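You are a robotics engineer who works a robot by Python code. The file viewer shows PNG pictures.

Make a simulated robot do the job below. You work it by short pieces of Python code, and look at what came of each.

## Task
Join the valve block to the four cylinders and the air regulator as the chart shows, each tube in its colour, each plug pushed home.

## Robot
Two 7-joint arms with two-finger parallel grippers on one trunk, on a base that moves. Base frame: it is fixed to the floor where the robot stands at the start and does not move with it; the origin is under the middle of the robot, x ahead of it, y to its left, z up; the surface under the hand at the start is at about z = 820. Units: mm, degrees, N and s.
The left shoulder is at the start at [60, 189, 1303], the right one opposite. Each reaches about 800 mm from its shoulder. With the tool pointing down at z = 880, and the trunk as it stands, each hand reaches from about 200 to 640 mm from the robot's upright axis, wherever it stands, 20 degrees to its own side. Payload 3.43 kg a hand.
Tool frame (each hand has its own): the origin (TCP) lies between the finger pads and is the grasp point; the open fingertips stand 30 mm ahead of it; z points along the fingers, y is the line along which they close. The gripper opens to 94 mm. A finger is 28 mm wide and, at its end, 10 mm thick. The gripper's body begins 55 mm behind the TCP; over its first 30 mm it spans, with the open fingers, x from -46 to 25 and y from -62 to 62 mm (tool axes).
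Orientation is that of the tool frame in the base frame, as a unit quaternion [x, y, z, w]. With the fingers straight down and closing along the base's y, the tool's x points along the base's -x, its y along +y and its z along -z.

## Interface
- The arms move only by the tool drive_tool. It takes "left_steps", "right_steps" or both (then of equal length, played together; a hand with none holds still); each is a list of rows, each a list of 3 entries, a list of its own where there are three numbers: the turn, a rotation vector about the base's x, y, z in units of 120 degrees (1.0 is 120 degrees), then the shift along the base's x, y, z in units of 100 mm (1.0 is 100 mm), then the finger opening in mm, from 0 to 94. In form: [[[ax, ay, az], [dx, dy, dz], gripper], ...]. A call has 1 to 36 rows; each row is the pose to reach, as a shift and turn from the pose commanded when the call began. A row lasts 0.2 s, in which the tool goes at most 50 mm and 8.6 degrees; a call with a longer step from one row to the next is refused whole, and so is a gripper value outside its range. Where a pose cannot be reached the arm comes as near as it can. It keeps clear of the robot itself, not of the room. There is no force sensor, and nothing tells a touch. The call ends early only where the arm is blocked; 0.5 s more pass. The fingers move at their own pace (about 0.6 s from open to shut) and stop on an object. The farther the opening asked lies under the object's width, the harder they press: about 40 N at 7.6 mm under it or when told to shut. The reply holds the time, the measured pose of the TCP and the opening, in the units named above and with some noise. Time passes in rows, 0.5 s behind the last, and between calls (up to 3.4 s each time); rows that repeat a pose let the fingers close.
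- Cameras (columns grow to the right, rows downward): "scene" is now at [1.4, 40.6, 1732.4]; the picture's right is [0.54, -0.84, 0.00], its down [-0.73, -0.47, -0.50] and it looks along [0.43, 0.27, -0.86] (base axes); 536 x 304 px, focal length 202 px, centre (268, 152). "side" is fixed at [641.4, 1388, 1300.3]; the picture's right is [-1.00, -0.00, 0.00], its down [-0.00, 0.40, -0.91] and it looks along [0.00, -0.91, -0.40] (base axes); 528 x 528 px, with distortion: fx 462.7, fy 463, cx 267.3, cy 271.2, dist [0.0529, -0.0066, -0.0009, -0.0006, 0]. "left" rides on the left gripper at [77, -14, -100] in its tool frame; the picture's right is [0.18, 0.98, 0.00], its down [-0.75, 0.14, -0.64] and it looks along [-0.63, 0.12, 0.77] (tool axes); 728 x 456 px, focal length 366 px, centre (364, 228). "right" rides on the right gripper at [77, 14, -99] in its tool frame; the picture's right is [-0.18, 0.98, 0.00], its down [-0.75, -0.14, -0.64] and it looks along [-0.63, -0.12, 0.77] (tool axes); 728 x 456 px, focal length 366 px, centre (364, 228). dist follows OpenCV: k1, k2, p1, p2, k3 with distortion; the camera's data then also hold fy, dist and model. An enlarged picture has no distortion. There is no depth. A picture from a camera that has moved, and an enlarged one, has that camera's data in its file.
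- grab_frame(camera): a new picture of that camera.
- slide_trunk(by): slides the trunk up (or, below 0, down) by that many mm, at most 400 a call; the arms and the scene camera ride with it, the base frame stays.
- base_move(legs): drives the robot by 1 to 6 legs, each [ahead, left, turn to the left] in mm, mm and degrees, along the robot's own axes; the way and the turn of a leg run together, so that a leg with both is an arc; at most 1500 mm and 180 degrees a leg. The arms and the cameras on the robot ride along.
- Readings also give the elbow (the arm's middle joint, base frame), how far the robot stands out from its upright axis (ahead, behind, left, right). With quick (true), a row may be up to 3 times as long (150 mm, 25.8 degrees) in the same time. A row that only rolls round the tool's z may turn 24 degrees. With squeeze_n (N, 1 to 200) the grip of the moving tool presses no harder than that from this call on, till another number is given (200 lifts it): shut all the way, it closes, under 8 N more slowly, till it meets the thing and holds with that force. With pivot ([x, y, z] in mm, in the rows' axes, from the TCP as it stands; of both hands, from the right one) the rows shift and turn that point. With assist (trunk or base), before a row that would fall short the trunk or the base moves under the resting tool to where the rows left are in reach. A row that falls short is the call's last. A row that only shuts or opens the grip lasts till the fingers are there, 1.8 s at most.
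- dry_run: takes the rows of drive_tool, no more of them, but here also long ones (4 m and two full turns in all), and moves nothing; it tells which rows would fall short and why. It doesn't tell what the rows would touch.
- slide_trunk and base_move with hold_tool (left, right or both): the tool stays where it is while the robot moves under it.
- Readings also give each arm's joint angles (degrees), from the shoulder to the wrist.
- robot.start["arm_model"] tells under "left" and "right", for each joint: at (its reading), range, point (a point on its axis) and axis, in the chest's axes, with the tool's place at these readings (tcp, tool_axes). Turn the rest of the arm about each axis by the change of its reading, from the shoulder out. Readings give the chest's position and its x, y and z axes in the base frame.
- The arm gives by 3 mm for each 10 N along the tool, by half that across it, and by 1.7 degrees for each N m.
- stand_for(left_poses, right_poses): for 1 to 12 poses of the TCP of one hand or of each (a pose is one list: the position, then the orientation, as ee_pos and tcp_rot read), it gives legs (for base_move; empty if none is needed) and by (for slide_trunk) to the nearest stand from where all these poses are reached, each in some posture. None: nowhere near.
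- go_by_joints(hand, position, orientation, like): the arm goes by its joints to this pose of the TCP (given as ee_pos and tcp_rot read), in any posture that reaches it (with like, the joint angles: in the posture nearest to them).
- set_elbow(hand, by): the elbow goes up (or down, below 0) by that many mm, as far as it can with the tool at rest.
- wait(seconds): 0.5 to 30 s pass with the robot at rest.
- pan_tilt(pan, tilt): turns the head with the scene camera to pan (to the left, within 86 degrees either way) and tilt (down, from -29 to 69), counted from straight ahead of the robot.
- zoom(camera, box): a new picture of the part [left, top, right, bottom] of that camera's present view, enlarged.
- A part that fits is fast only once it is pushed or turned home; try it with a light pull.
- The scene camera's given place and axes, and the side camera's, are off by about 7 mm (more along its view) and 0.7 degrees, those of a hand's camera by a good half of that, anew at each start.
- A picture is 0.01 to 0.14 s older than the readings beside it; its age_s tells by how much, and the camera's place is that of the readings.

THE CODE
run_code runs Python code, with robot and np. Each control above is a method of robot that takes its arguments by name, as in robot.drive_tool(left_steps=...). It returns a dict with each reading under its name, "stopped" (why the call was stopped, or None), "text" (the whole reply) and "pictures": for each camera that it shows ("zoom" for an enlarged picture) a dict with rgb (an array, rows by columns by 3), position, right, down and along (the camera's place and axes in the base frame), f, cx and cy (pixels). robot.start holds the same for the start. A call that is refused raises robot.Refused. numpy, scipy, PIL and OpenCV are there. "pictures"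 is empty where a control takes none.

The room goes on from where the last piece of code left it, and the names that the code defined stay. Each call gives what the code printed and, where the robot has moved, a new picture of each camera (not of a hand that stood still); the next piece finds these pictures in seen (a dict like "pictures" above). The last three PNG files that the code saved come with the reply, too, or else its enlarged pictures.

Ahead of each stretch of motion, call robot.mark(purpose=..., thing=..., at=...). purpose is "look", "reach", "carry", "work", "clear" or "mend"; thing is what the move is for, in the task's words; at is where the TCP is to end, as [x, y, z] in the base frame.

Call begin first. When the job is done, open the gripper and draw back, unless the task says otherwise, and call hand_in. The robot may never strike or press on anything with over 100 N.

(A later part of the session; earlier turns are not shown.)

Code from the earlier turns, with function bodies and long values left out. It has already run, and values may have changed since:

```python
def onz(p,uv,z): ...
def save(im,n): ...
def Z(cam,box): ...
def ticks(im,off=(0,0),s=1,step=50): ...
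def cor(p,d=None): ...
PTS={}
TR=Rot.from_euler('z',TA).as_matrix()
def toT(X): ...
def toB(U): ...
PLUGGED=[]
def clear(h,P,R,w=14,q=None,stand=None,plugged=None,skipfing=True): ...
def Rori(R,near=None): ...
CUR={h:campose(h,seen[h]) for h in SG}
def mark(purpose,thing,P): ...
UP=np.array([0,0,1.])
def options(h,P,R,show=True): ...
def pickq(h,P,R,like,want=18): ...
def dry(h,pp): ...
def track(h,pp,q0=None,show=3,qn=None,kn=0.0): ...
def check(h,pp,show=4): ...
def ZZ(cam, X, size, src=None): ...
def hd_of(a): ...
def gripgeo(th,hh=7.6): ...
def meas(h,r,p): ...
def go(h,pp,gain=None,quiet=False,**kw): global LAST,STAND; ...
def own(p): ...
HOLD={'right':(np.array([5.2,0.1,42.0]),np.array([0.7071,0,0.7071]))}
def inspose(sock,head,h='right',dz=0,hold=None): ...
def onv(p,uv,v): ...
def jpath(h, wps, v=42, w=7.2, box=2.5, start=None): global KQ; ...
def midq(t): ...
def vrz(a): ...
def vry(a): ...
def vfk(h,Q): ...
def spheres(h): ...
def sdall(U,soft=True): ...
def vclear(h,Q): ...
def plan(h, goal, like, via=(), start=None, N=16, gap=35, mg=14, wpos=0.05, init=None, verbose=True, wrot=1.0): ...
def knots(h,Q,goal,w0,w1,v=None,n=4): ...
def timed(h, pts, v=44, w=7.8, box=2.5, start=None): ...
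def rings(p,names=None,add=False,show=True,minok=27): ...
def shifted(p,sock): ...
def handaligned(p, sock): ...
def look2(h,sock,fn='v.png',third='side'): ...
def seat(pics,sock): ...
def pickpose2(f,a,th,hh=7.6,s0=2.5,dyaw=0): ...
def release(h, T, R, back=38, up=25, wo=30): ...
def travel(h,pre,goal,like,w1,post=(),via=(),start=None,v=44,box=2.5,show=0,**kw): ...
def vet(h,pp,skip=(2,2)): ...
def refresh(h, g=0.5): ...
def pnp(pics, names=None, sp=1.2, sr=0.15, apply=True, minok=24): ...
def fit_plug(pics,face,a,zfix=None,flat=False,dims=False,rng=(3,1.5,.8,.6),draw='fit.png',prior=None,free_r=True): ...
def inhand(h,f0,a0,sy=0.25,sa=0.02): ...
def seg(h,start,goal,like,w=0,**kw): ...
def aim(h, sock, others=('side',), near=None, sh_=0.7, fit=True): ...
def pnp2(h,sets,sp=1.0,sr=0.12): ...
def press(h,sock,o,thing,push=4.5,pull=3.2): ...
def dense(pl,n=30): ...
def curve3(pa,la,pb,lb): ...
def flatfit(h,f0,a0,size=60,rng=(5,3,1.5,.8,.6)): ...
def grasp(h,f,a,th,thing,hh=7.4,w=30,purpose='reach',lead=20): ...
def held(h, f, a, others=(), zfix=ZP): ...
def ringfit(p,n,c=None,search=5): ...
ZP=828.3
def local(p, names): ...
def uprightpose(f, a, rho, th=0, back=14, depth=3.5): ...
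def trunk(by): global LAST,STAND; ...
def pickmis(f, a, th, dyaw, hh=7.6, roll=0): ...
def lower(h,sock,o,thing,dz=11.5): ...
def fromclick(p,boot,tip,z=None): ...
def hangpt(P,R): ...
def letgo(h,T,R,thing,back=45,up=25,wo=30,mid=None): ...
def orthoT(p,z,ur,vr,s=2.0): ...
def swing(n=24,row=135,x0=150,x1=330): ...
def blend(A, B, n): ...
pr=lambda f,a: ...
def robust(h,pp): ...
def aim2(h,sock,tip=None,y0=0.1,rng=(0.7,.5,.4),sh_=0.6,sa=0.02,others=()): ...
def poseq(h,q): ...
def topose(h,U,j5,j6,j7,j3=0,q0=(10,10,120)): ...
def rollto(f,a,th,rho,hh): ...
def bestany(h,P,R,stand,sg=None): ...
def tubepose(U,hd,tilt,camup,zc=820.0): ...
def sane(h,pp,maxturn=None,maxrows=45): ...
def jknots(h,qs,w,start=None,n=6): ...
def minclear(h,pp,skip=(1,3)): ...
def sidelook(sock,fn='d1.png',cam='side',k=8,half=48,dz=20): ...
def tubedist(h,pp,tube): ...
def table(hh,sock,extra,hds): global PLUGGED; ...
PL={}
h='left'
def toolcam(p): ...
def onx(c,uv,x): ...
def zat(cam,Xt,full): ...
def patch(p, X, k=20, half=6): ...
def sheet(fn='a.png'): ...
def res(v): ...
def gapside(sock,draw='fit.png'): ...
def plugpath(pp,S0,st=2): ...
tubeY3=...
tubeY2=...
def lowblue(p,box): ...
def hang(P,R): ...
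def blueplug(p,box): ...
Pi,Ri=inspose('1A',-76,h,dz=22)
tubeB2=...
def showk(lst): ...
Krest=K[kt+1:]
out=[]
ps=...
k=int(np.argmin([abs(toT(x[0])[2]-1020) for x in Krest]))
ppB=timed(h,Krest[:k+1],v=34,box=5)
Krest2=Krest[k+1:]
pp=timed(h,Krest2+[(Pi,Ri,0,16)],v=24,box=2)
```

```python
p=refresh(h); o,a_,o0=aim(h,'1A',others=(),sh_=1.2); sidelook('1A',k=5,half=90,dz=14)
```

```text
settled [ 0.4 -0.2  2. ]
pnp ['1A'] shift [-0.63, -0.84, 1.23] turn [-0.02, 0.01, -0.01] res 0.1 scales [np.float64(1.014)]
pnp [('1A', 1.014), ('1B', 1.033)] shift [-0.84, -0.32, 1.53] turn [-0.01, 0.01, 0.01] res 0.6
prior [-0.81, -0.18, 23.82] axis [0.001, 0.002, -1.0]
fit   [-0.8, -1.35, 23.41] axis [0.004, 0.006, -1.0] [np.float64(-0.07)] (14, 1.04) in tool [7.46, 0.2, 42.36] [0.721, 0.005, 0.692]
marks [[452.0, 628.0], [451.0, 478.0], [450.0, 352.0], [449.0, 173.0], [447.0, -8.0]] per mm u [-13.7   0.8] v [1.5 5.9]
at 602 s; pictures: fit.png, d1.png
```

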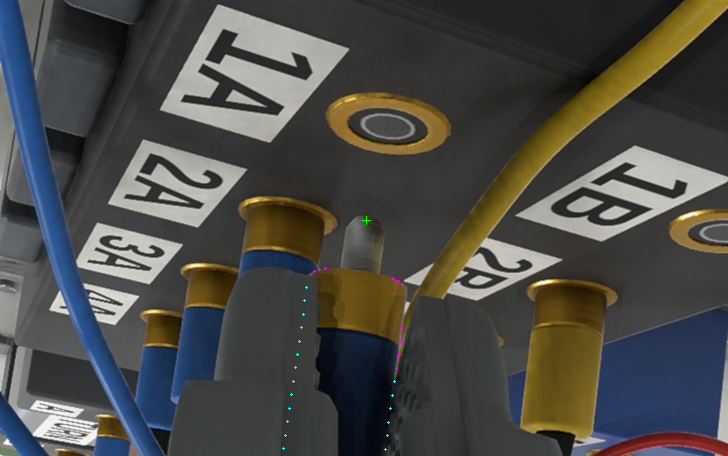

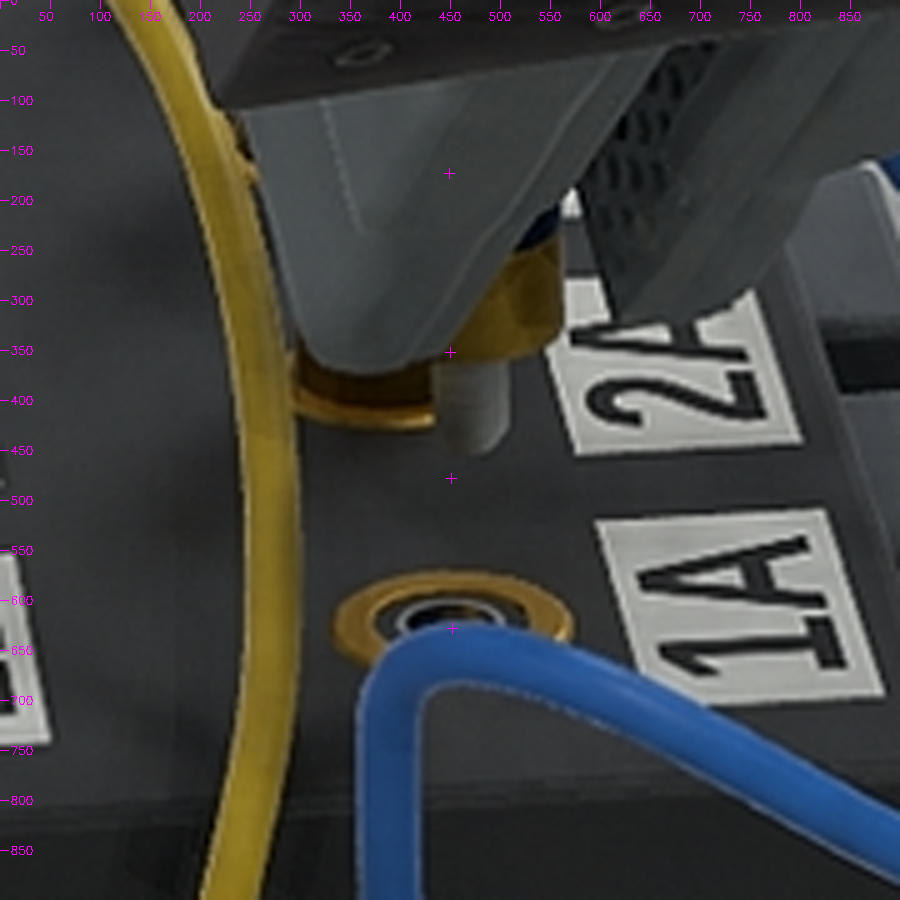

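```python
o=TR@np.array([-1.15,-0.3,23.6]); P,R=CUR[h]; T=P-o
mark('work','blue tube plug into 1A',T); r=go(h,[(T+18*UP,R,0),(T+13*UP,R,0)],gain=0)
o,a_,o0=aim(h,'1A',others=(),sh_=0.6); sidelook('1A',k=5,half=90,dz=14)
```

```text
t 603.1 at [355.5 709.2 918.4] err [ 0.1 -0.6 -1.3] [0.09, -0.1, 0.06] grip 11.7 q [  2.  56.  20. 108. -74. -47.  -6.] chest z 1237.8 []
pnp ['1A'] shift [-0.21, 0.38, -1.22] turn [0.01, 0.0, -0.0] res 0.2 scales [np.float64(1.006)]
pnp [('1A', 1.006), ('1B', 1.01)] shift [-0.2, 0.36, -1.25] turn [0.01, 0.0, -0.0] res 0.1
prior [0.13, 0.49, 11.96] axis [0.001, 0.002, -1.0]
fit   [0.03, -0.27, 11.37] axis [-0.0, 0.045, -0.999] [np.float64(-0.16)] (20, 0.41) in tool [7.89, 0.19, 42.17] [0.748, 0.009, 0.664]
marks [[452.0, 628.0], [451.0, 478.0], [450.0, 352.0], [449.0, 173.0], [447.0, -8.0]] per mm u [-13.7   0.8] v [1.5 5.9]
at 603 s; pictures: scene, left, side, fit.png, d1.png
```

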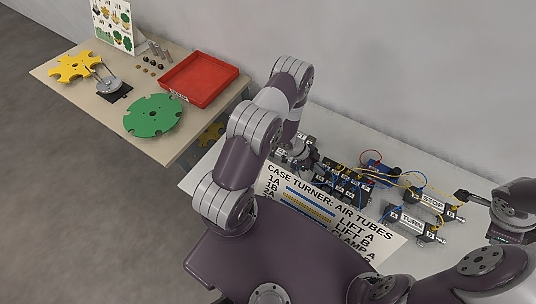

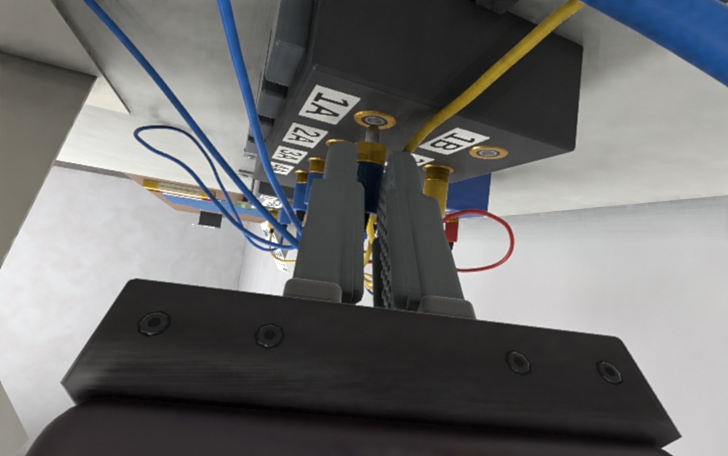

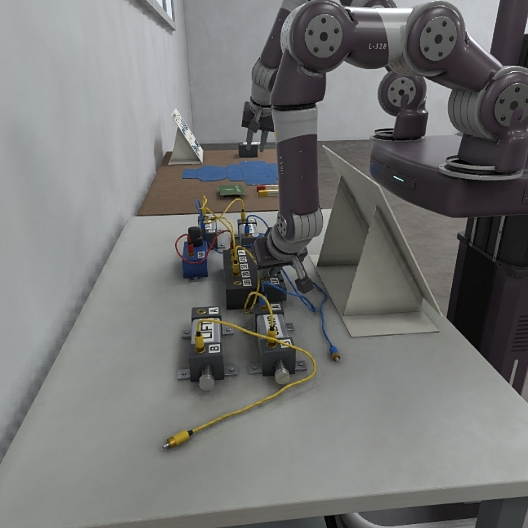

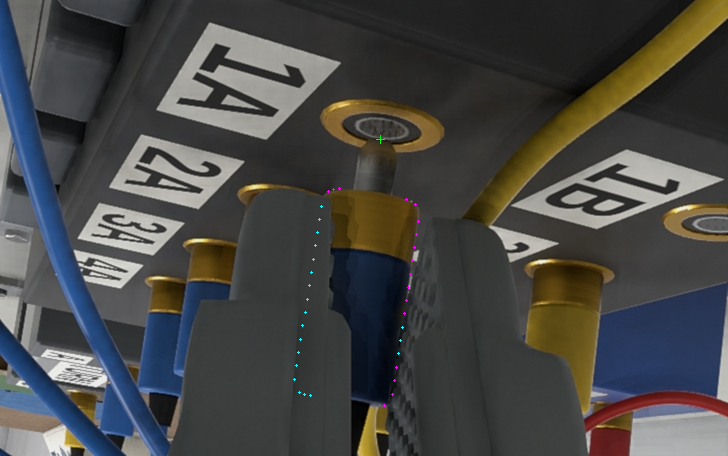

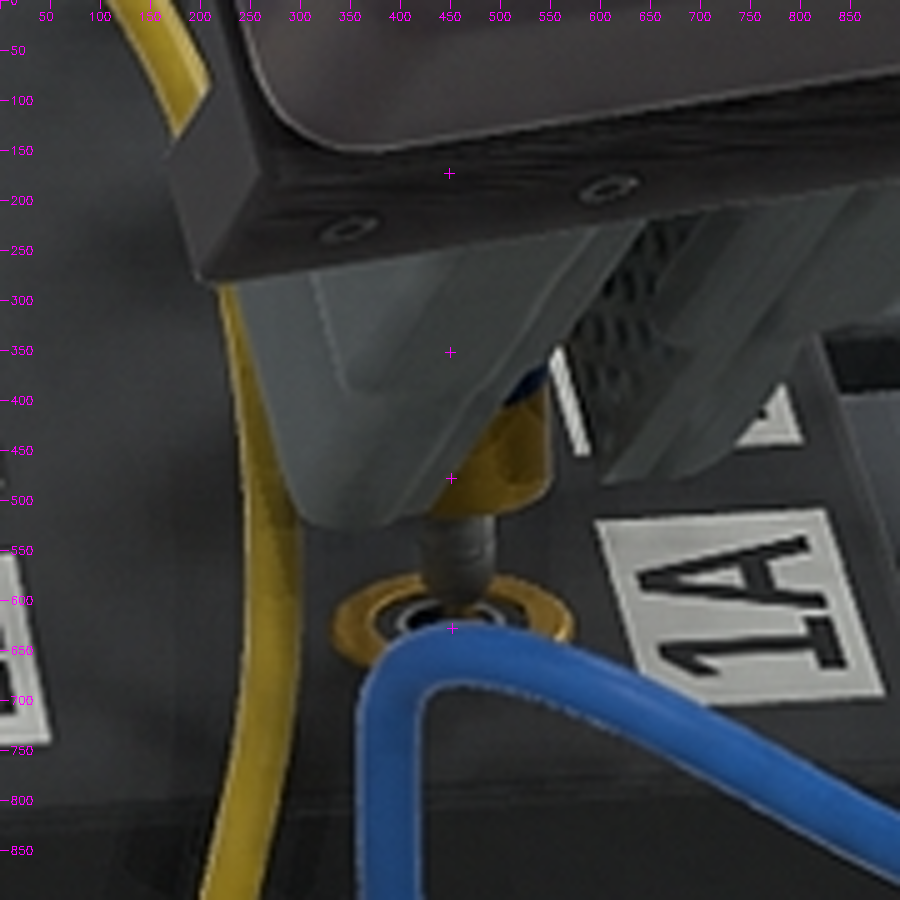

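```python
o=TR@np.array([-0.15,0.1,11.6])
T,Rr,okp=press(h,'1A',o,'blue tube plug',push=6,pull=2.3); zh,zsd=look2(h,'1A')
```

```text
t 604.4 at [355.5 709.5 899.5] err [0.9 0.4 4.5] [-0.73, -0.4, -0.09] grip 11.7 q [  3.  58.  21. 105. -75. -48.  -6.] chest z 1238.9 []
pressed: hand is [ 0.9  0.4 -1.5] from the seat
t 605.0 at [355.5 709.5 907.8] err [ 1.4  0.3 -3.3] [0.52, 0.08, 0.12] grip 11.7 q [  2.  57.  21. 106. -74. -46.  -6.] chest z 1236.4 []
at 605 s; pictures: scene, left, side, v.png
```

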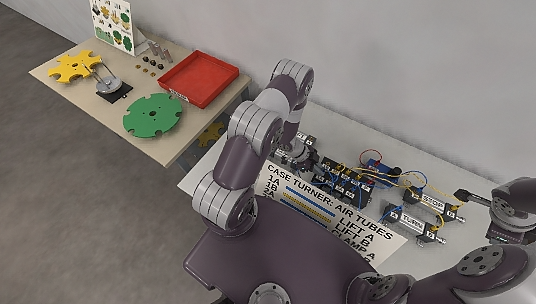

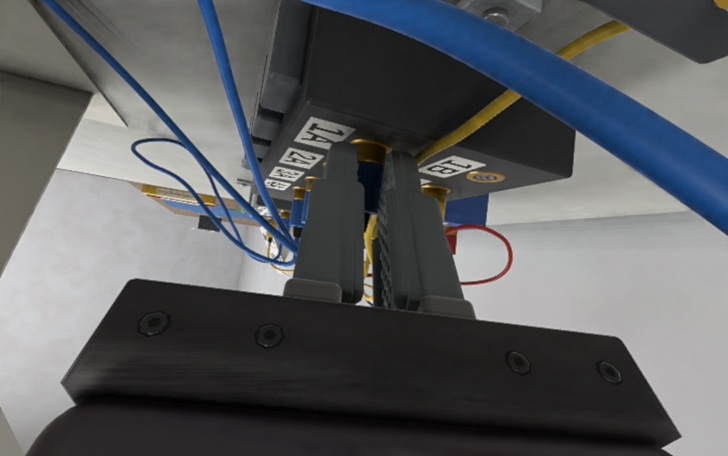

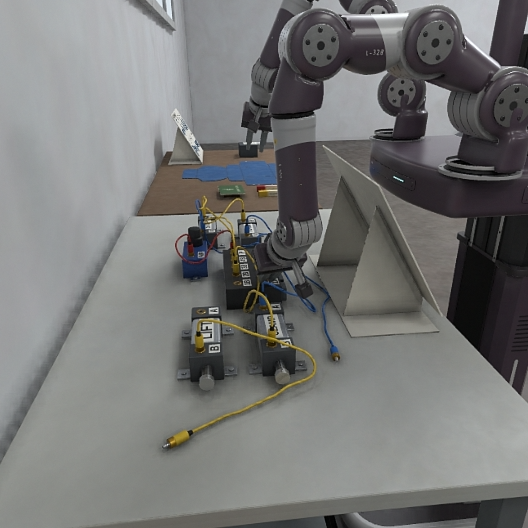

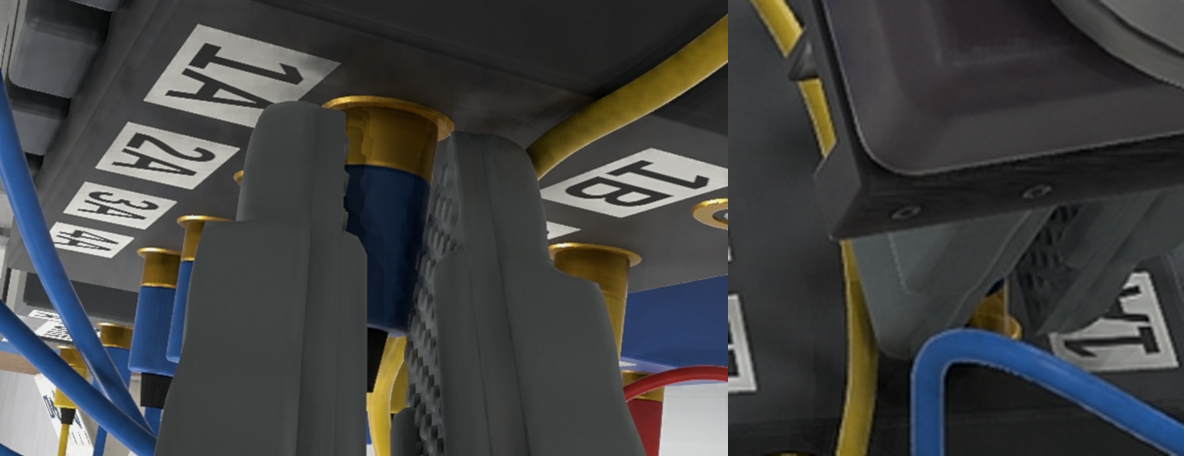

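```python
PLUGGED.append('1A')
r=letgo(h,T,Rr,'blue tube plug in 1A',back=42,up=32,wo=22)
save(ZZ('side',toB((330,800,880)),330)['rgb'],'a.png')
zd=dict(Z('side',[150,410,210,470]),cam='side'); save(ticks(zd['rgb']),'b.png')
ze=dict(Z('side',[310,330,360,380]),cam='side'); save(ticks(ze['rgb']),'c.png')
```

```text
DRY: every row is in reach
t 607.0 at [348.4 738.9 966.5] err [ 0.9  0.6 -0.7] [0.05, -0.23, 0.13] grip 21.6 q [  8.  47.  19. 115. -83. -46.  -2.] chest z 1236.4 []
at 607 s; pictures: scene, left, side, a.png, b.png, c.png
```

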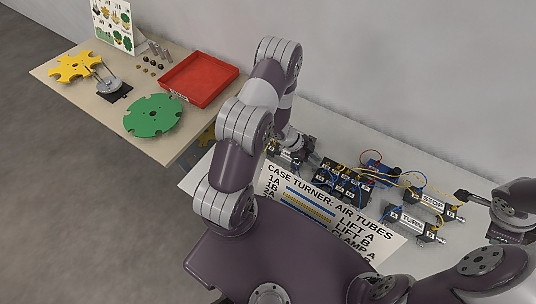

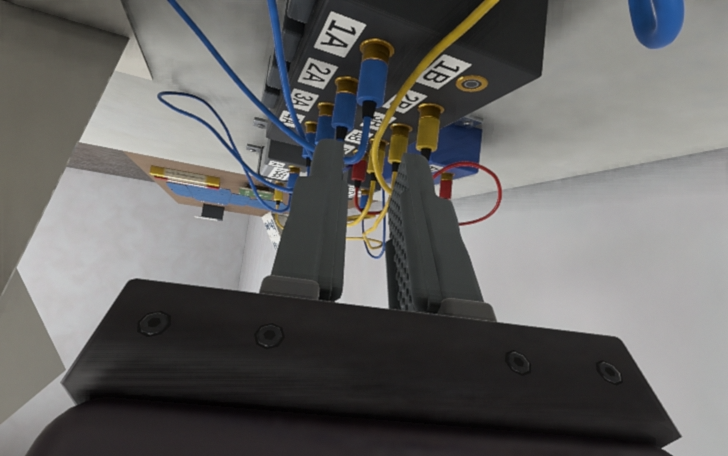

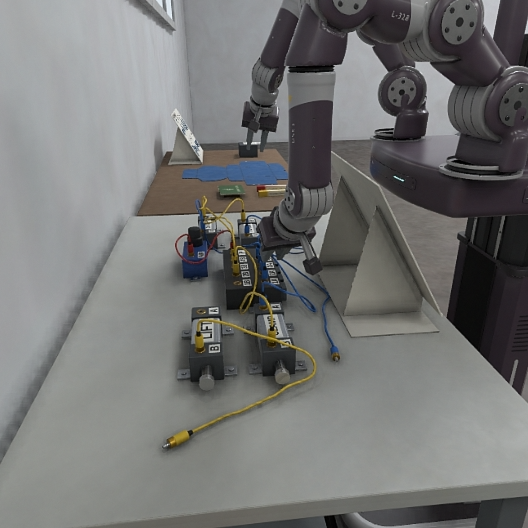

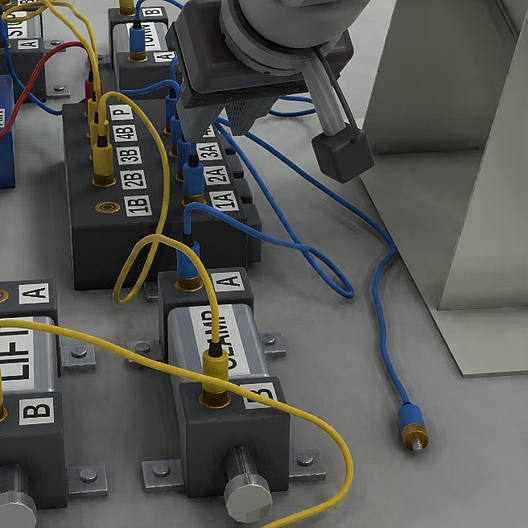

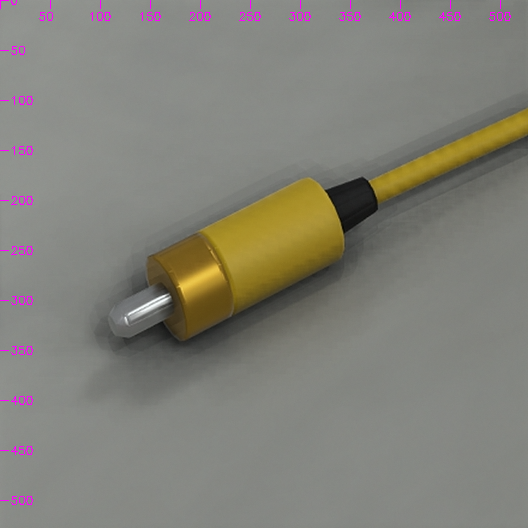

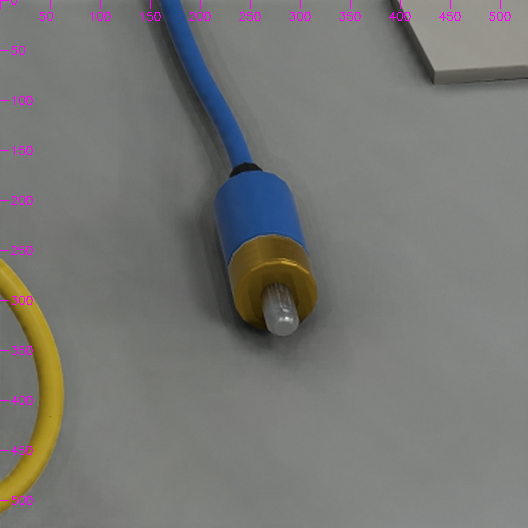

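```python
f0,a0=fromclick(zd,(373,190),(112,322)); f,a,b,qq=fit_plug([zd],f0,a0,zfix=ZP,flat=True,draw=None); PL['Y2a']=(f,a); print(toT(f),hd_of(a),b,qq)
for dy in (0,-12,-20):
    x=pickmis(f,a,44,dy,7.9); print(dy,clear(h,x[0],x[1],30)); options(h,x[0],x[1])
f0,a0=fromclick(ze,(246,172),(284,324)); f,a,b,qq=fit_plug([ze],f0,a0,zfix=ZP,flat=True); PL['B1a']=(f,a); print(toT(f),hd_of(a),b,qq)
for dy in (0,-10,10):
    x=pickmis(f,a,44,dy,7.9); print(dy,clear(h,x[0],x[1],24),tubedist(h,[(x[0],x[1],24)],tubeB2),tubedist(h,[(x[0],x[1],24)],tubeY2)); options(h,x[0],x[1])
```

```text
click length 45.7 [ 507.6 1073.6  828.3] 31.1
[ 538.9 1093.1  828.3] 31.580444612198956 [np.float64(-0.18)] (40, 0.46)
0 {'fing': (36, 'liftrod'), 'body': (18, 'liftrod'), 'cam': (130, 'pLIFTB'), 'wrist': (61, 'pCLAMPB')}
   (1, -1, -1) [  23.   54.   74.   18. -148.   11.  -25.] psi 146 m 16 (18, 'liftrod')
   (-1, 1, 1) [ 23.  54.  74.  18.  32. -11. 155.] psi 146 m 16 (18, 'liftrod')
-12 {'fing': (43, 'liftrod'), 'body': (23, 'liftrod'), 'cam': (134, 'liftrod'), 'wrist': (70, 'clamprod')}
   (1, 1, 1) [ 27.  54.  74.  18. 150.  11.  24.] psi 146 m 14 (23, 'liftrod')
   (-1, -1, -1) [  27.   54.   74.   18.  -30.  -11. -156.] psi 146 m 16 (23, 'liftrod')
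-20 {'fing': (49, 'liftrod'), 'body': (31, 'liftrod'), 'cam': (137, 'liftrod'), 'wrist': (74, 'clamprod')}
   (1, 1, 1) [ 30.  56.  64.  30. 133.  18.  32.] psi 150 m 28 (31, 'liftrod')
   (-1, -1, -1) [  30.   56.   64.   30.  -47.  -18. -148.] psi 150 m 24 (31, 'liftrod')
click length 45.3 [258.1 888.2 828.3] 83.8
[262.4 925.5 828.3] 83.57613283783267 [np.float64(-0.2)] (40, 0.95)
0 {'fing': (14, 'chart'), 'body': (-15, 'chart'), 'cam': (8, 'chart'), 'wrist': (-6, 'chart')} [(20, 'body')] [(58, 'fing')]
   (1, -1, 1) [-21.  55.  44.  95. -90.  42.  20.] psi 194 m 13 (-15, 'chart')
   (1, -1, -1) [-21.  31.  87.  60. -73.  45.  -3.] psi 178 m 8 (-15, 'chart')
   (-1, 1, -1) [ -21.   79.   -0.  123.   81.  -43. -148.] psi 202 m 24 (-15, 'chart')
-10 {'fing': (5, 'chart'), 'body': (-31, 'chart'), 'cam': (9, 'chart'), 'wrist': (-33, 'chart')} [(26, 'body')] [(60, 'fing')]
   (1, -1, 1) [-22.  33.  82.  71. -91.  44.   9.] psi 186 m 11 (-41, 'chart')
   (-1, 1, -1) [ -22.   71.   17.  118.   70.  -47. -144.] psi 206 m 28 (-41, 'chart')
10 {'fing': (23, 'chart'), 'body': (-1, 'chart'), 'cam': (15, 'chart'), 'wrist': (13, 'chart')} [(12, 'body')] [(56, 'fing')]
   (1, -1, 1) [-19.  75.   5. 116. -85.  40.  23.] psi 196 m 15 (-1, 'chart')
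   (1, -1, -1) [-19.  38.  75.  65. -65.  45.  -3.] psi 178 m 10 (-1, 'chart')
   (-1, 1, 1) [-19.  30.  93.  47. 121. -49. 168.] psi 170 m 2 (-1, 'chart')
   (-1, 1, -1) [ -19.   75.    5.  116.   95.  -40. -157.] psi 196 m 15 (-1, 'chart')
at 607 s; pictures: fit.png
```

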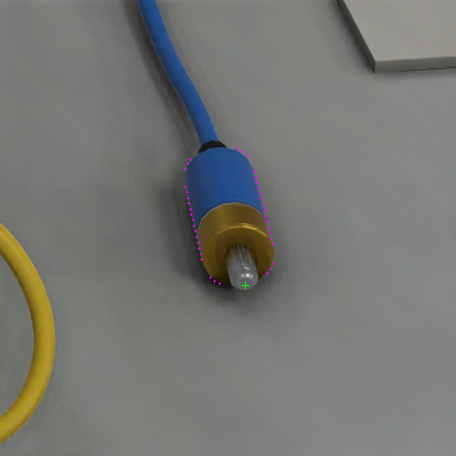

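```python
f,a=PL['Y2a']
for dy,rho in ((6,0),(10,0),(14,0),(18,0),(6,5),(10,5)):
    x=pickmis(f,a,44,dy,7.9,rho); print(dy,rho,Rori(x[1]).round(),clear(h,x[0],x[1],30),tubedist(h,[(x[0],x[1],30)],tubeY2[:8])); options(h,x[0],x[1])
```

```text
6 0 [35. 27. 38.] {'fing': (34, 'liftrod'), 'body': (17, 'liftrod'), 'cam': (127, 'pLIFTB'), 'wrist': (57, 'pCLAMPB')} [(22, 'wrist')]
   (1, -1, -1) [  21.   55.   65.   30. -137.   17.  -29.] psi 150 m 27 (17, 'liftrod')
   (-1, 1, 1) [ 21.  55.  69.  24.  48. -16. 146.] psi 148 m 22 (17, 'liftrod')
10 0 [33. 29. 42.] {'fing': (32, 'liftrod'), 'body': (13, 'liftrod'), 'cam': (125, 'pLIFTB'), 'wrist': (54, 'pLIFTB')} [(20, 'wrist')]
   (1, -1, -1) [  19.   57.   59.   36. -131.   20.  -30.] psi 152 m 33 (13, 'liftrod')
   (-1, 1, 1) [ 19.  56.  63.  31.  53. -19. 145.] psi 150 m 27 (13, 'liftrod')
14 0 [31. 31. 46.] {'fing': (31, 'liftrod'), 'body': (9, 'liftrod'), 'cam': (121, 'pLIFTB'), 'wrist': (48, 'pLIFTB')} [(17, 'wrist')]
   (1, -1, -1) [  18.   59.   56.   38. -123.   22.  -35.] psi 152 m 33 (9, 'liftrod')
   (-1, 1, 1) [ 18.  58.  60.  32.  61. -21. 141.] psi 150 m 30 (9, 'liftrod')
18 0 [29. 33. 50.] {'fing': (31, 'liftrod'), 'body': (7, 'liftrod'), 'cam': (117, 'pLIFTB'), 'wrist': (42, 'pLIFTB')} [(15, 'wrist')]
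   (1, -1, -1) [  17.   59.   57.   34. -111.   24.  -42.] psi 150 m 31 (7, 'liftrod')
   (-1, 1, 1) [ 17.  59.  57.  34.  69. -24. 138.] psi 150 m 32 (7, 'liftrod')
6 5 [32. 30. 36.] {'fing': (30, 'liftrod'), 'body': (12, 'liftrod'), 'cam': (118, 'pLIFTB'), 'wrist': (52, 'pLIFTB')} [(18, 'wrist')]
   (1, -1, -1) [  19.   58.   58.   36. -129.   21.  -39.] psi 152 m 34 (12, 'liftrod')
   (-1, 1, 1) [ 19.  58.  58.  36.  51. -21. 141.] psi 152 m 31 (12, 'liftrod')
10 5 [30. 32. 40.] {'fing': (28, 'liftrod'), 'body': (10, 'liftrod'), 'cam': (116, 'pLIFTB'), 'wrist': (46, 'pLIFTB')} [(16, 'wrist')]
   (1, -1, -1) [  17.   59.   55.   38. -121.   23.  -43.] psi 152 m 32 (10, 'liftrod')
   (-1, 1, 1) [ 17.  59.  55.  38.  59. -23. 137.] psi 152 m 35 (10, 'liftrod')
at 607 s; pictures: none, as the robot has not moved
```

```python
Pp,Rp,hold=pickmis(f,a,44,9,7.9,0); goal=(Pp+38*UP,Rp)
P,R=CUR[h]; pre=[(P+25*UP+TR@[2,5,0],R,22)]
pp=travel(h,pre,goal,[20,52,45,60,-142,26,-20],27,via=[toB((400,840,1035)),toB((480,990,1020)),toB((512,1065,945))],wpos=0.15,N=18)
ok=vet(h,pp) and robust(h,pp) and sane(h,pp); check(h,pp,2); print(tubedist(h,pp,tubeY2[:9]),min(tubedist(h,pp,tubeY3)),min(tubedist(h,pp,tubeB2)),ok)
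```

```text
plan cost 142 end q [  20.   68.   12.   83. -150.   29.  -12.] margin 14.0 clear 35.0
rows 17 end q [  20.   62.   25.   74. -148.   28.  -14.] margin 16.0 clear 36.0 row 2 sphere 0
DRY: every row is in reach
[([-148.0, 28.0, -14.0], 0.77, 6), ([-149.0, 28.0, -13.0], 0.67, 6), ([-145.0, 26.0, -17.0], 0.4, 23)]
turn 108 direct 106 rows 17 OK
0 [350. 741. 974.] [ 11. -44. 104.] [  8.  45.  18. 116. -84. -46.  -0.] ('fing', (49, 'p1A'))
2 [ 367.  774. 1005.] [ 13. -38.  98.] [ 10.  39.  14. 119. -92. -40.   2.] ('fing', (69, 'pCLAMPA'))
4 [ 393.  825. 1025.] [ 16. -27.  90.] [  13.   36.   11.  118. -100.  -30.    1.] ('fing', (77, 'pCLAMPA'))
6 [ 420.  878. 1030.] [ 19. -15.  82.] [  15.   36.    8.  115. -108.  -21.   -2.] ('fing', (95, 'pCLAMPB'))
8 [ 449.  933. 1026.] [22. -4. 74.] [  16.   39.    6.  111. -115.  -10.   -5.] ('fing', (92, 'pLIFTB'))
10 [ 478.  986. 1013.] [25.  8. 67.] [  17.   43.    9.  103. -121.    0.  -10.] ('fing', (81, 'pLIFTB'))
12 [ 499. 1034.  975.] [27. 18. 57.] [  18.   47.   18.   90. -130.   11.  -13.] ('fing', (89, 'pLIFTB'))
14 [ 511. 1067.  920.] [31. 26. 46.] [  19.   57.   24.   79. -143.   22.  -13.] ('body', (65, 'pLIFTB'))
16 [ 511. 1074.  890.] [33. 29. 41.] [  20.   62.   25.   74. -148.   28.  -14.] ('body', (44, 'liftrod'))
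rows 17 min margin 16 worst (44, 16, ('body', (44, 'liftrod')))
[(125, 'cam'), (132, 'cam'), (141, 'cam'), (147, 'cam'), (148, 'fing'), (125, 'fing'), (102, 'fing'), (77, 'fing'), (60, 'fing'), (52, 'fing'), (53, 'fing'), (69, 'fing'), (74, 'body'), (52, 'body'), (40, 'body'), (29, 'body'), (28, 'body')] (42, 'fing') (49, 'fing') True
at 607 s; pictures: scene, side
```

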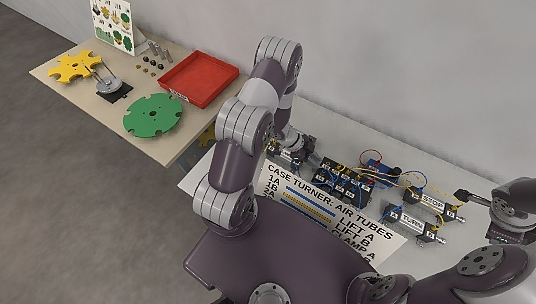

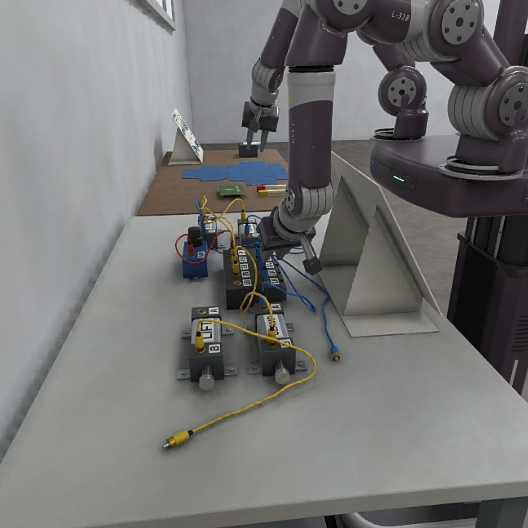

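```python
mark('reach','free plug of the yellow tube from LIFT B',goal[0]); r=go(h,pp)
```

```text
t 610.7 at [ 512.5 1073.7  889.5] err [ 2.3 -0.4 -1. ] [0.19, 0.36, 0.24] grip 25.9 q [  20.   74.    2.   89. -150.   30.  -12.] chest z 1238.8 []
at 611 s; pictures: scene, left, side
```

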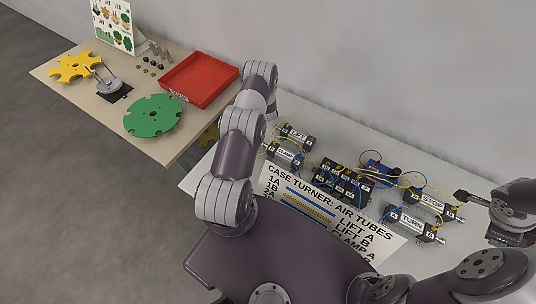

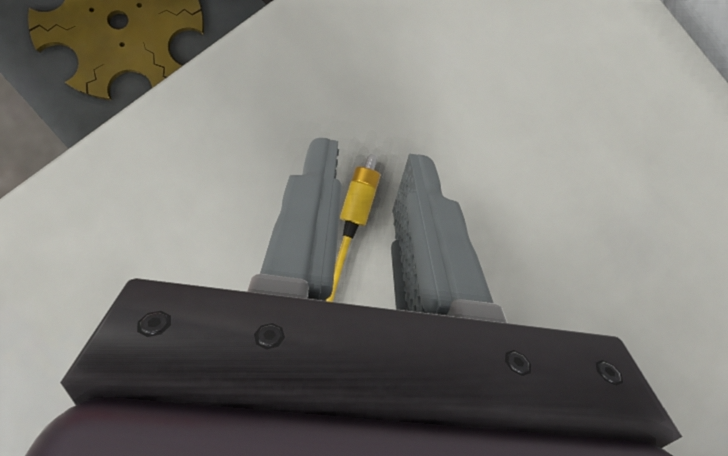

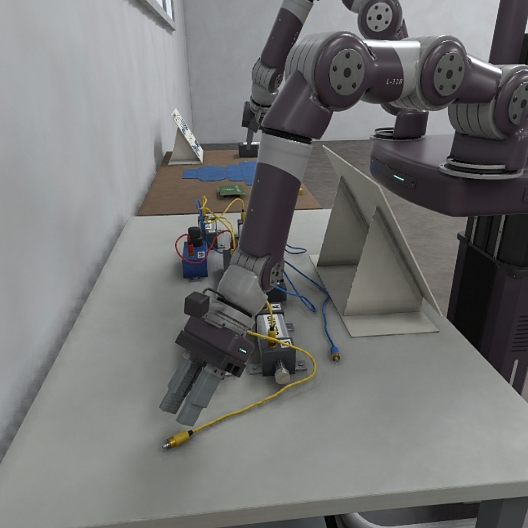

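```python
p=refresh(h); f,a=flatfit(h,*PL['Y2a'],rng=(3,1.5,.8,.6))
```

```text
settled [ 1.5 -0.1  0.1]
plug [ 540.2 1092.   828.3] 31.3 [np.float64(-0.1)] (40, 0.7)
at 611 s; pictures: fit.png
```

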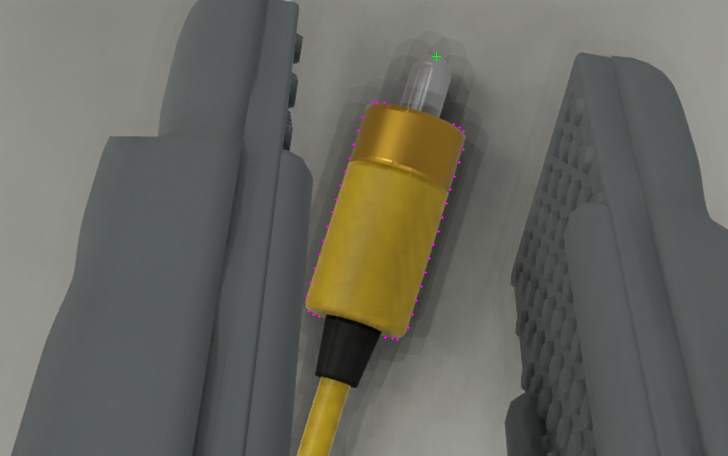

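```python
Pp,Rp,hold=pickmis(f,a,44,8,7.9,0); Pp=Pp+0.2*UP; print(clear(h,Pp,Rp,26))
pp=timed(h,[(Pp+20*UP,Rp,26),(Pp,Rp,26)],v=17,box=1.5); pp+=[(Pp,Rp,0)]
if 'every row' in dry(h,pp)['text']:
    mark('reach','free plug of the yellow tube from LIFT B',Pp); r=go(h,pp,gain=0.4); HOLD[h]=hold
    P,R=CUR[h]; print('C0 z',(P+R@[-14.5,0,30])[2].round(1)); a1=R@hold[1]; a1[2]=0; a1/=np.linalg.norm(a1); held(h,P+R@hold[0],a1,others=('side',))
```

```text
{'fing': (33, 'liftrod'), 'body': (15, 'liftrod'), 'cam': (125, 'pLIFTB'), 'wrist': (56, 'lift')}
DRY: every row is in reach
t 612.4 at [ 512.  1073.2  852.5] err [-0.7  0.5  0.7] [-0.0, -0.12, 0.04] grip 12.7 q [  20.   79.    3.   84. -154.   31.   -8.] chest z 1238.7 []
C0 z 820.9
in tool [6.59, -0.68, 41.21] [0.721, -0.006, 0.693] planned [7.79, 0.0, 40.55] [np.float64(0.35), np.float64(-0.03)] (36, 1.12)
at 612 s; pictures: scene, left, side, fit.png
```

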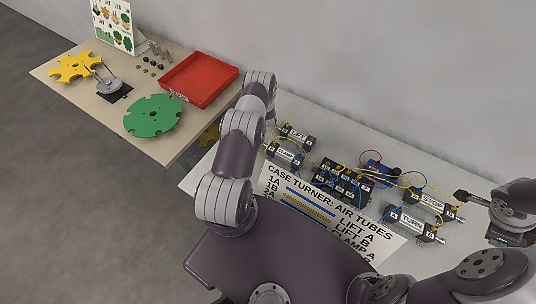

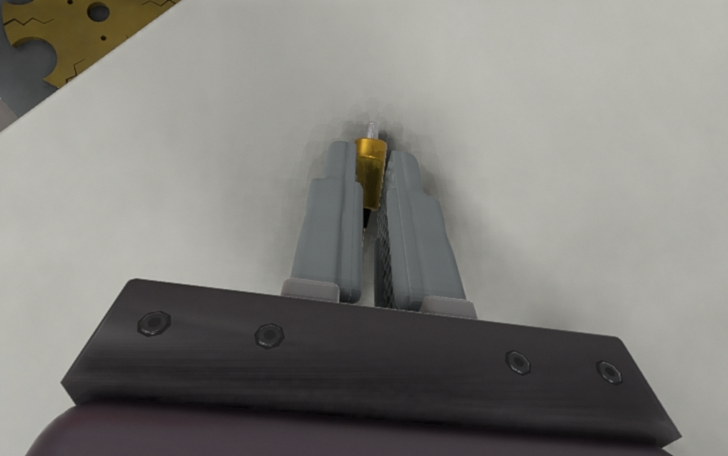

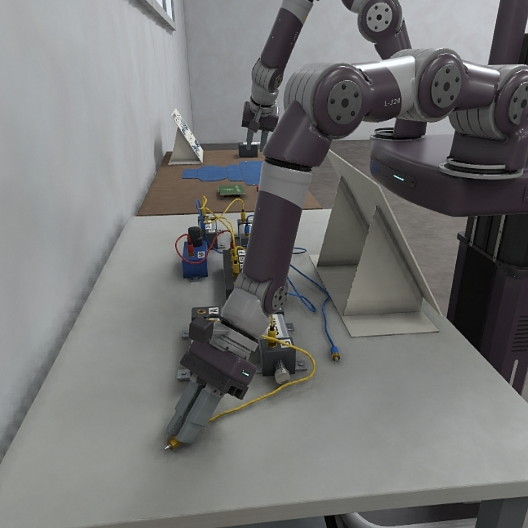

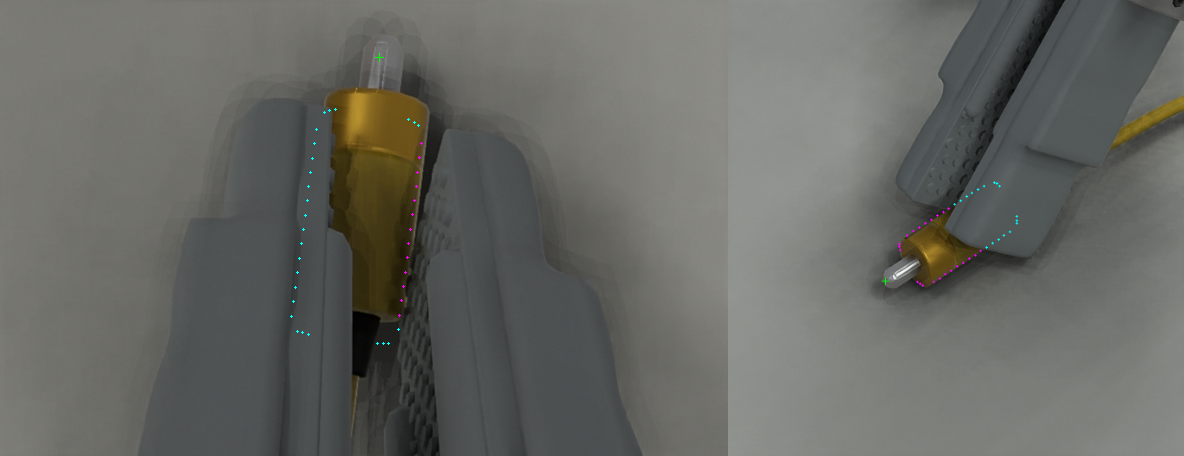

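```python
P,R=CUR[h]; HOLD[h]=(hold[0]+2.2*hold[1]+[-0.5,0.1,0.5],hold[1]); held(h,P+R@HOLD[h][0],a1)
pre=[(P+25*UP+TR@[3,3,0],R,0)]; q0=track(h,pre,show=0)[-1]
ks=showk([((510,1070,1050),-132,10,-8,2),((480,990,1215),-122,-28,8,0),((452,845,1180),-124,-48,22,0),((432,745,1040),-124,-54,28,0)])
for hd in (-112,-105,-98):
    Pi,Ri=inspose('1B',hd,h,dz=0); print(hd,clear(h,Pi,Ri,22),tubedist(h,[(Pi,Ri,22)],tubeY3),tubedist(h,[(Pi,Ri,22)],tubeB2))
Pi,Ri=inspose('1B',-108,h,dz=22); gpre=(Pi+28*UP,Ri)
qe=pickq(h,gpre[0],gpre[1],[1,66,3,85,-127,-58,29]); print(qe.round(),toT(Pi))
K=jknots(h,[q0]+ks+[qe],0,start=pre[-1]); K[-1]=(gpre[0],gpre[1],0)
k=int(np.argmin([abs(toT(x[0])[2]-1075)+(999 if toT(x[0])[1]>850 else 0) for x in K])); print(k,len(K),toT(K[k][0]))
ppA=timed(h,pre+K[:k+1],v=40,box=3); Krest=K[k+1:]
ok=vet(h,ppA) and robust(h,ppA) and sane(h,ppA); check(h,ppA,3); plugpath(ppA,PTS['LIFTB']+36*UP,2); print(ok)
```

```text
in tool [8.67, -0.01, 43.22] [0.719, -0.001, 0.696] planned [8.87, 0.1, 42.57] [np.float64(-0.1)] (24, 1.29)
[ 510. 1070. 1050.] [32. 21. 64.] [  22.   47.    2.  101. -132.   10.   -8.]
     boot [ 514. 1063. 1026.] a [0.56, 0.81, -0.16] margin 28.0 clear 143.0
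[ 480.  990. 1215.] [40. -7. 83.] [  27.   22.    0.  108. -122.  -28.    8.]
     boot [ 489.  971. 1202.] a [0.54, 0.63, -0.56] margin 26.0 clear 215.0
[ 452.  845. 1180.] [ 22. -33.  80.] [  17.   27.    0.  109. -124.  -48.   22.]
     boot [ 454.  821. 1174.] a [0.43, 0.23, -0.87] margin 26.0 clear 202.0
[ 432.  745. 1040.] [ -2. -43.  78.] [   6.   51.    0.   99. -124.  -54.   28.]
     boot [ 428.  720. 1038.] a [0.11, 0.04, -0.99] margin 26.0 clear 91.0
-112 {'fing': (6, 'block'), 'body': (30, 'pCLAMPA'), 'cam': (44, 'lift'), 'wrist': (77, 'pCLAMPA')} [(18, 'body')] [(37, 'body')]
-105 {'fing': (6, 'block'), 'body': (26, 'pCLAMPA'), 'cam': (44, 'lift'), 'wrist': (68, 'pCLAMPA')} [(20, 'fing')] [(27, 'body')]
-98 {'fing': (6, 'block'), 'body': (27, 'pCLAMPA'), 'cam': (37, 'pCLAMPA'), 'wrist': (60, 'pCLAMPA')} [(8, 'cam')] [(21, 'body')]
[   1.   66.    4.   81. -128.  -60.   31.] [429.2 709.7 929. ]
27 35 [ 439.   770.9 1085.3]
rows 21 end q [   9.   30.   25.   88. -126.  -54.   30.] margin 10.0 clear 51.0 row 2 sphere 3
DRY: every row is in reach
[([-126.0, -54.0, 30.0], 0.57, 9), ([-126.0, -54.0, 30.0], 0.74, 7), ([-129.0, -58.0, 36.0], 0.78, 20)]
turn 116 direct 89 rows 21 OK
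0 [ 513. 1074.  859.] [34. 28. 40.] [  20.   78.    3.   85. -154.   31.   -9.] ('body', (18, 'liftrod'))
3 [ 516. 1082.  950.] [32. 28. 50.] [  20.   64.    1.   94. -145.   24.   -8.] ('body', (90, 'pLIFTB'))
6 [ 509. 1067. 1065.] [32. 20. 66.] [  22.   47.   -4.  105. -135.    8.   -3.] ('fing', (176, 'pLIFTB'))
9 [ 497. 1033. 1173.] [38.  7. 77.] [  25.   16.   26.   91. -135.  -14.   11.] ('fing', (229, 'wall'))
12 [ 476.  965. 1209.] [ 37. -13.  82.] [  26.   10.   24.   94. -127.  -34.   16.] ('fing', (250, 'wall'))
15 [ 456.  860. 1181.] [ 24. -31.  80.] [  18.   14.   23.   95. -126.  -48.   24.] ('body', (215, 'chart'))
18 [ 442.  785. 1108.] [  8. -40.  79.] [  10.   26.   25.   90. -126.  -53.   29.] ('fing', (170, 'pCLAMPA'))
20 [ 439.  771. 1085.] [  4. -41.  79.] [   9.   30.   25.   88. -126.  -54.   30.] ('fing', (150, 'pCLAMPA'))
rows 21 min margin 10 worst (18, 0, ('body', (18, 'liftrod')))
0 tip [ 549. 1103.  834.] boot [ 513. 1074.  834.] dist 159.0 a [0.77, 0.64, -0.0]
2 tip [ 550. 1111.  885.] boot [ 517. 1079.  886.] dist 148.0 a [0.72, 0.69, -0.02]
4 tip [ 545. 1112.  960.] boot [ 516. 1076.  964.] dist 155.0 a [0.62, 0.78, -0.08]
6 tip [ 540. 1096. 1033.] boot [ 514. 1058. 1042.] dist 185.0 a [0.56, 0.81, -0.18]
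8 tip [ 535. 1071. 1105.] boot [ 510. 1034. 1119.] dist 236.0 a [0.53, 0.79, -0.3]
10 tip [ 524. 1032. 1160.] boot [ 499.  999. 1181.] dist 282.0 a [0.54, 0.72, -0.45]
12 tip [ 509.  970. 1169.] boot [ 484.  945. 1197.] dist 291.0 a [0.54, 0.56, -0.63]
14 tip [ 490.  889. 1150.] boot [ 467.  872. 1186.] dist 287.0 a [0.5, 0.36, -0.79]
16 tip [ 468.  814. 1115.] boot [ 450.  805. 1156.] dist 284.0 a [0.39, 0.2, -0.9]
18 tip [ 452.  765. 1060.] boot [ 440.  760. 1104.] dist 269.0 a [0.26, 0.11, -0.96]
20 tip [ 446.  750. 1038.] boot [ 436.  746. 1082.] dist 264.0 a [0.21, 0.08, -0.98]
True
at 612 s; pictures: scene, side, fit.png
```

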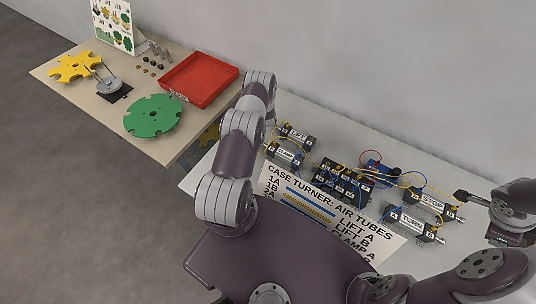

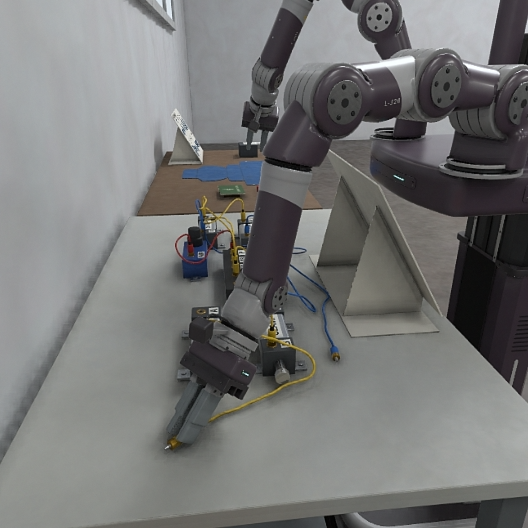

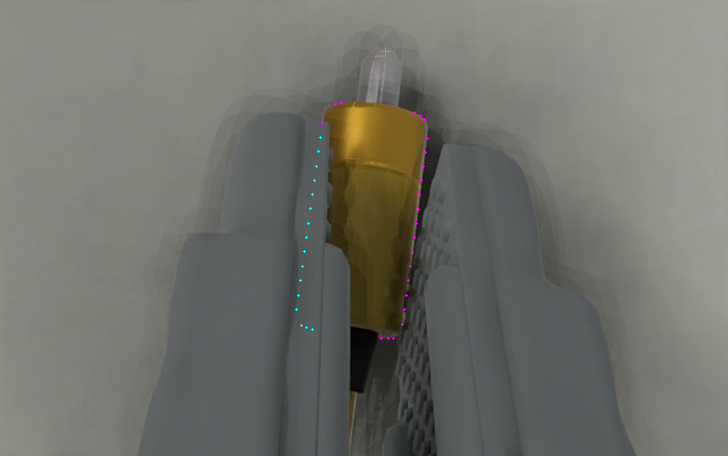

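```python
ks=showk([((510,1070,1060),-132,10,-8,2),((482,990,1240),-122,-30,8,0),((455,845,1205),-124,-50,22,0),((432,745,1045),-124,-54,28,0)])
K=jknots(h,[q0]+ks+[qe],0,start=pre[-1]); K[-1]=(gpre[0],gpre[1],0)
k=int(np.argmin([abs(toT(x[0])[2]-1090)+(999 if toT(x[0])[1]>850 else 0) for x in K])); print(k,len(K),toT(K[k][0]))
ppA=timed(h,pre+K[:k+1],v=40,box=3); Krest=K[k+1:]
if vet(h,ppA) and robust(h,ppA) and sane(h,ppA):
    mark('carry','yellow tube plug from LIFT B to 1B',Pi); r=go(h,ppA)
    za=ZZ('side',toB((420,830,980)),330); zb=ZZ('scene',toB((420,830,950)),360); save(ticks(za['rgb']),'a.png'); save(ticks(zb['rgb']),'b.png')
```

```text
[ 510. 1070. 1060.] [32. 22. 64.] [  22.   45.    2.  101. -132.   10.   -8.]
     boot [ 515. 1063. 1037.] a [0.56, 0.81, -0.15] margin 28.0 clear 149.0
[ 482.  990. 1240.] [42. -8. 82.] [  28.   20.    0.  107. -122.  -30.    8.]
     boot [ 491.  971. 1227.] a [0.58, 0.62, -0.53] margin 26.0 clear 207.0
[ 455.  845. 1205.] [ 23. -34.  78.] [  17.   24.    0.  108. -124.  -50.   22.]
     boot [ 457.  821. 1199.] a [0.48, 0.22, -0.85] margin 26.0 clear 209.0
[ 432.  745. 1045.] [ -2. -43.  78.] [   6.   51.    0.  100. -124.  -54.   28.]
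     boot [ 428.  720. 1043.] a [0.11, 0.04, -0.99] margin 26.0 clear 95.0
27 35 [ 442.1  770.6 1095.8]
rows 22 end q [   9.   34.   15.   95. -125.  -54.   28.] margin 10.0 clear 50.0 row 2 sphere 3
DRY: every row is in reach
[([-125.0, -54.0, 28.0], 0.63, 7), ([-126.0, -55.0, 30.0], 0.74, 7), ([-130.0, -59.0, 36.0], 0.81, 13)]
turn 118 direct 89 rows 22 OK
t 617.3 at [ 441.9  770.8 1095.7] err [-0.4  0.4 -0.3] [0.06, -0.07, 0.09] grip 12.7 q [   9.   37.    9.   98. -125.  -53.   28.] chest z 1235.6 []
at 617 s; pictures: scene, left, side, a.png, b.png
```

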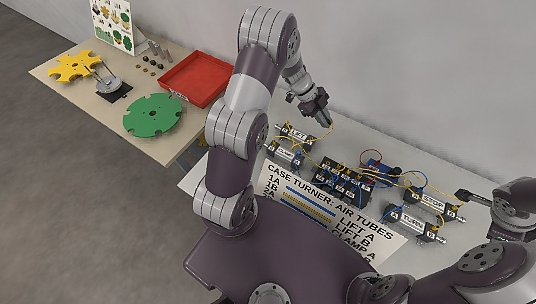

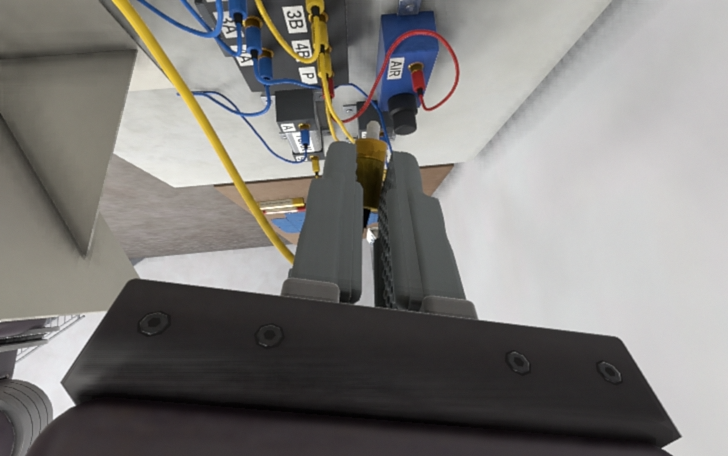

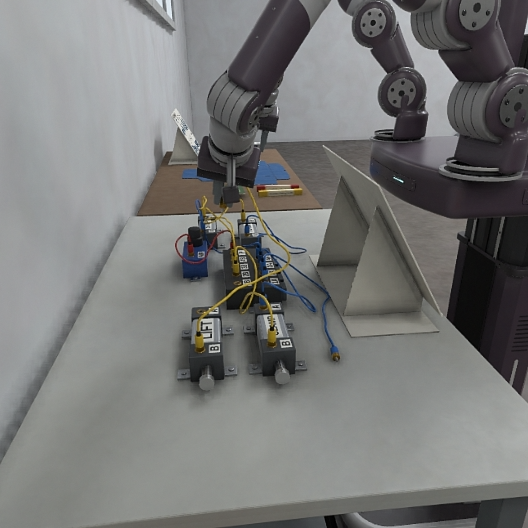

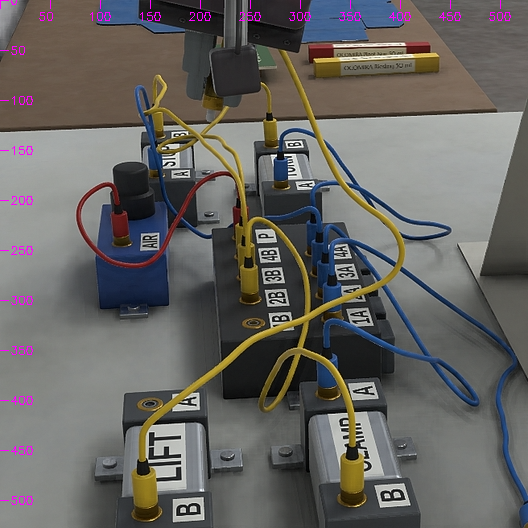

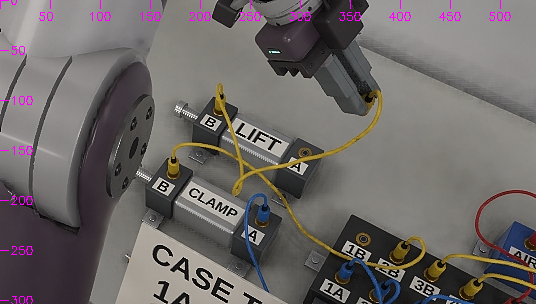

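```python
pp=timed(h,Krest+[(Pi,Ri,0,16)],v=30,box=2.2)
if vet(h,pp) and sane(h,pp):
    r=go(h,pp); za=ZZ('side',toB((410,800,920)),280); zb=ZZ('scene',toB((410,800,920)),320); save(ticks(za['rgb']),'a.png'); save(ticks(zb['rgb']),'b.png')
```

```text
rows 9 end q [   1.   69.    9.   75. -128.  -60.   31.] margin 35.0 clear 29.0 row 6 sphere 0
DRY: every row is in reach
turn 19 direct 18 rows 9 OK
t 619.4 at [430.1 710.  928.6] err [ 1.6  0.6 -0.8] [0.01, -0.05, 0.24] grip 12.7 q [   1.   68.   10.   75. -128.  -59.   30.] chest z 1235.6 []
at 619 s; pictures: scene, left, side, a.png, b.png
```

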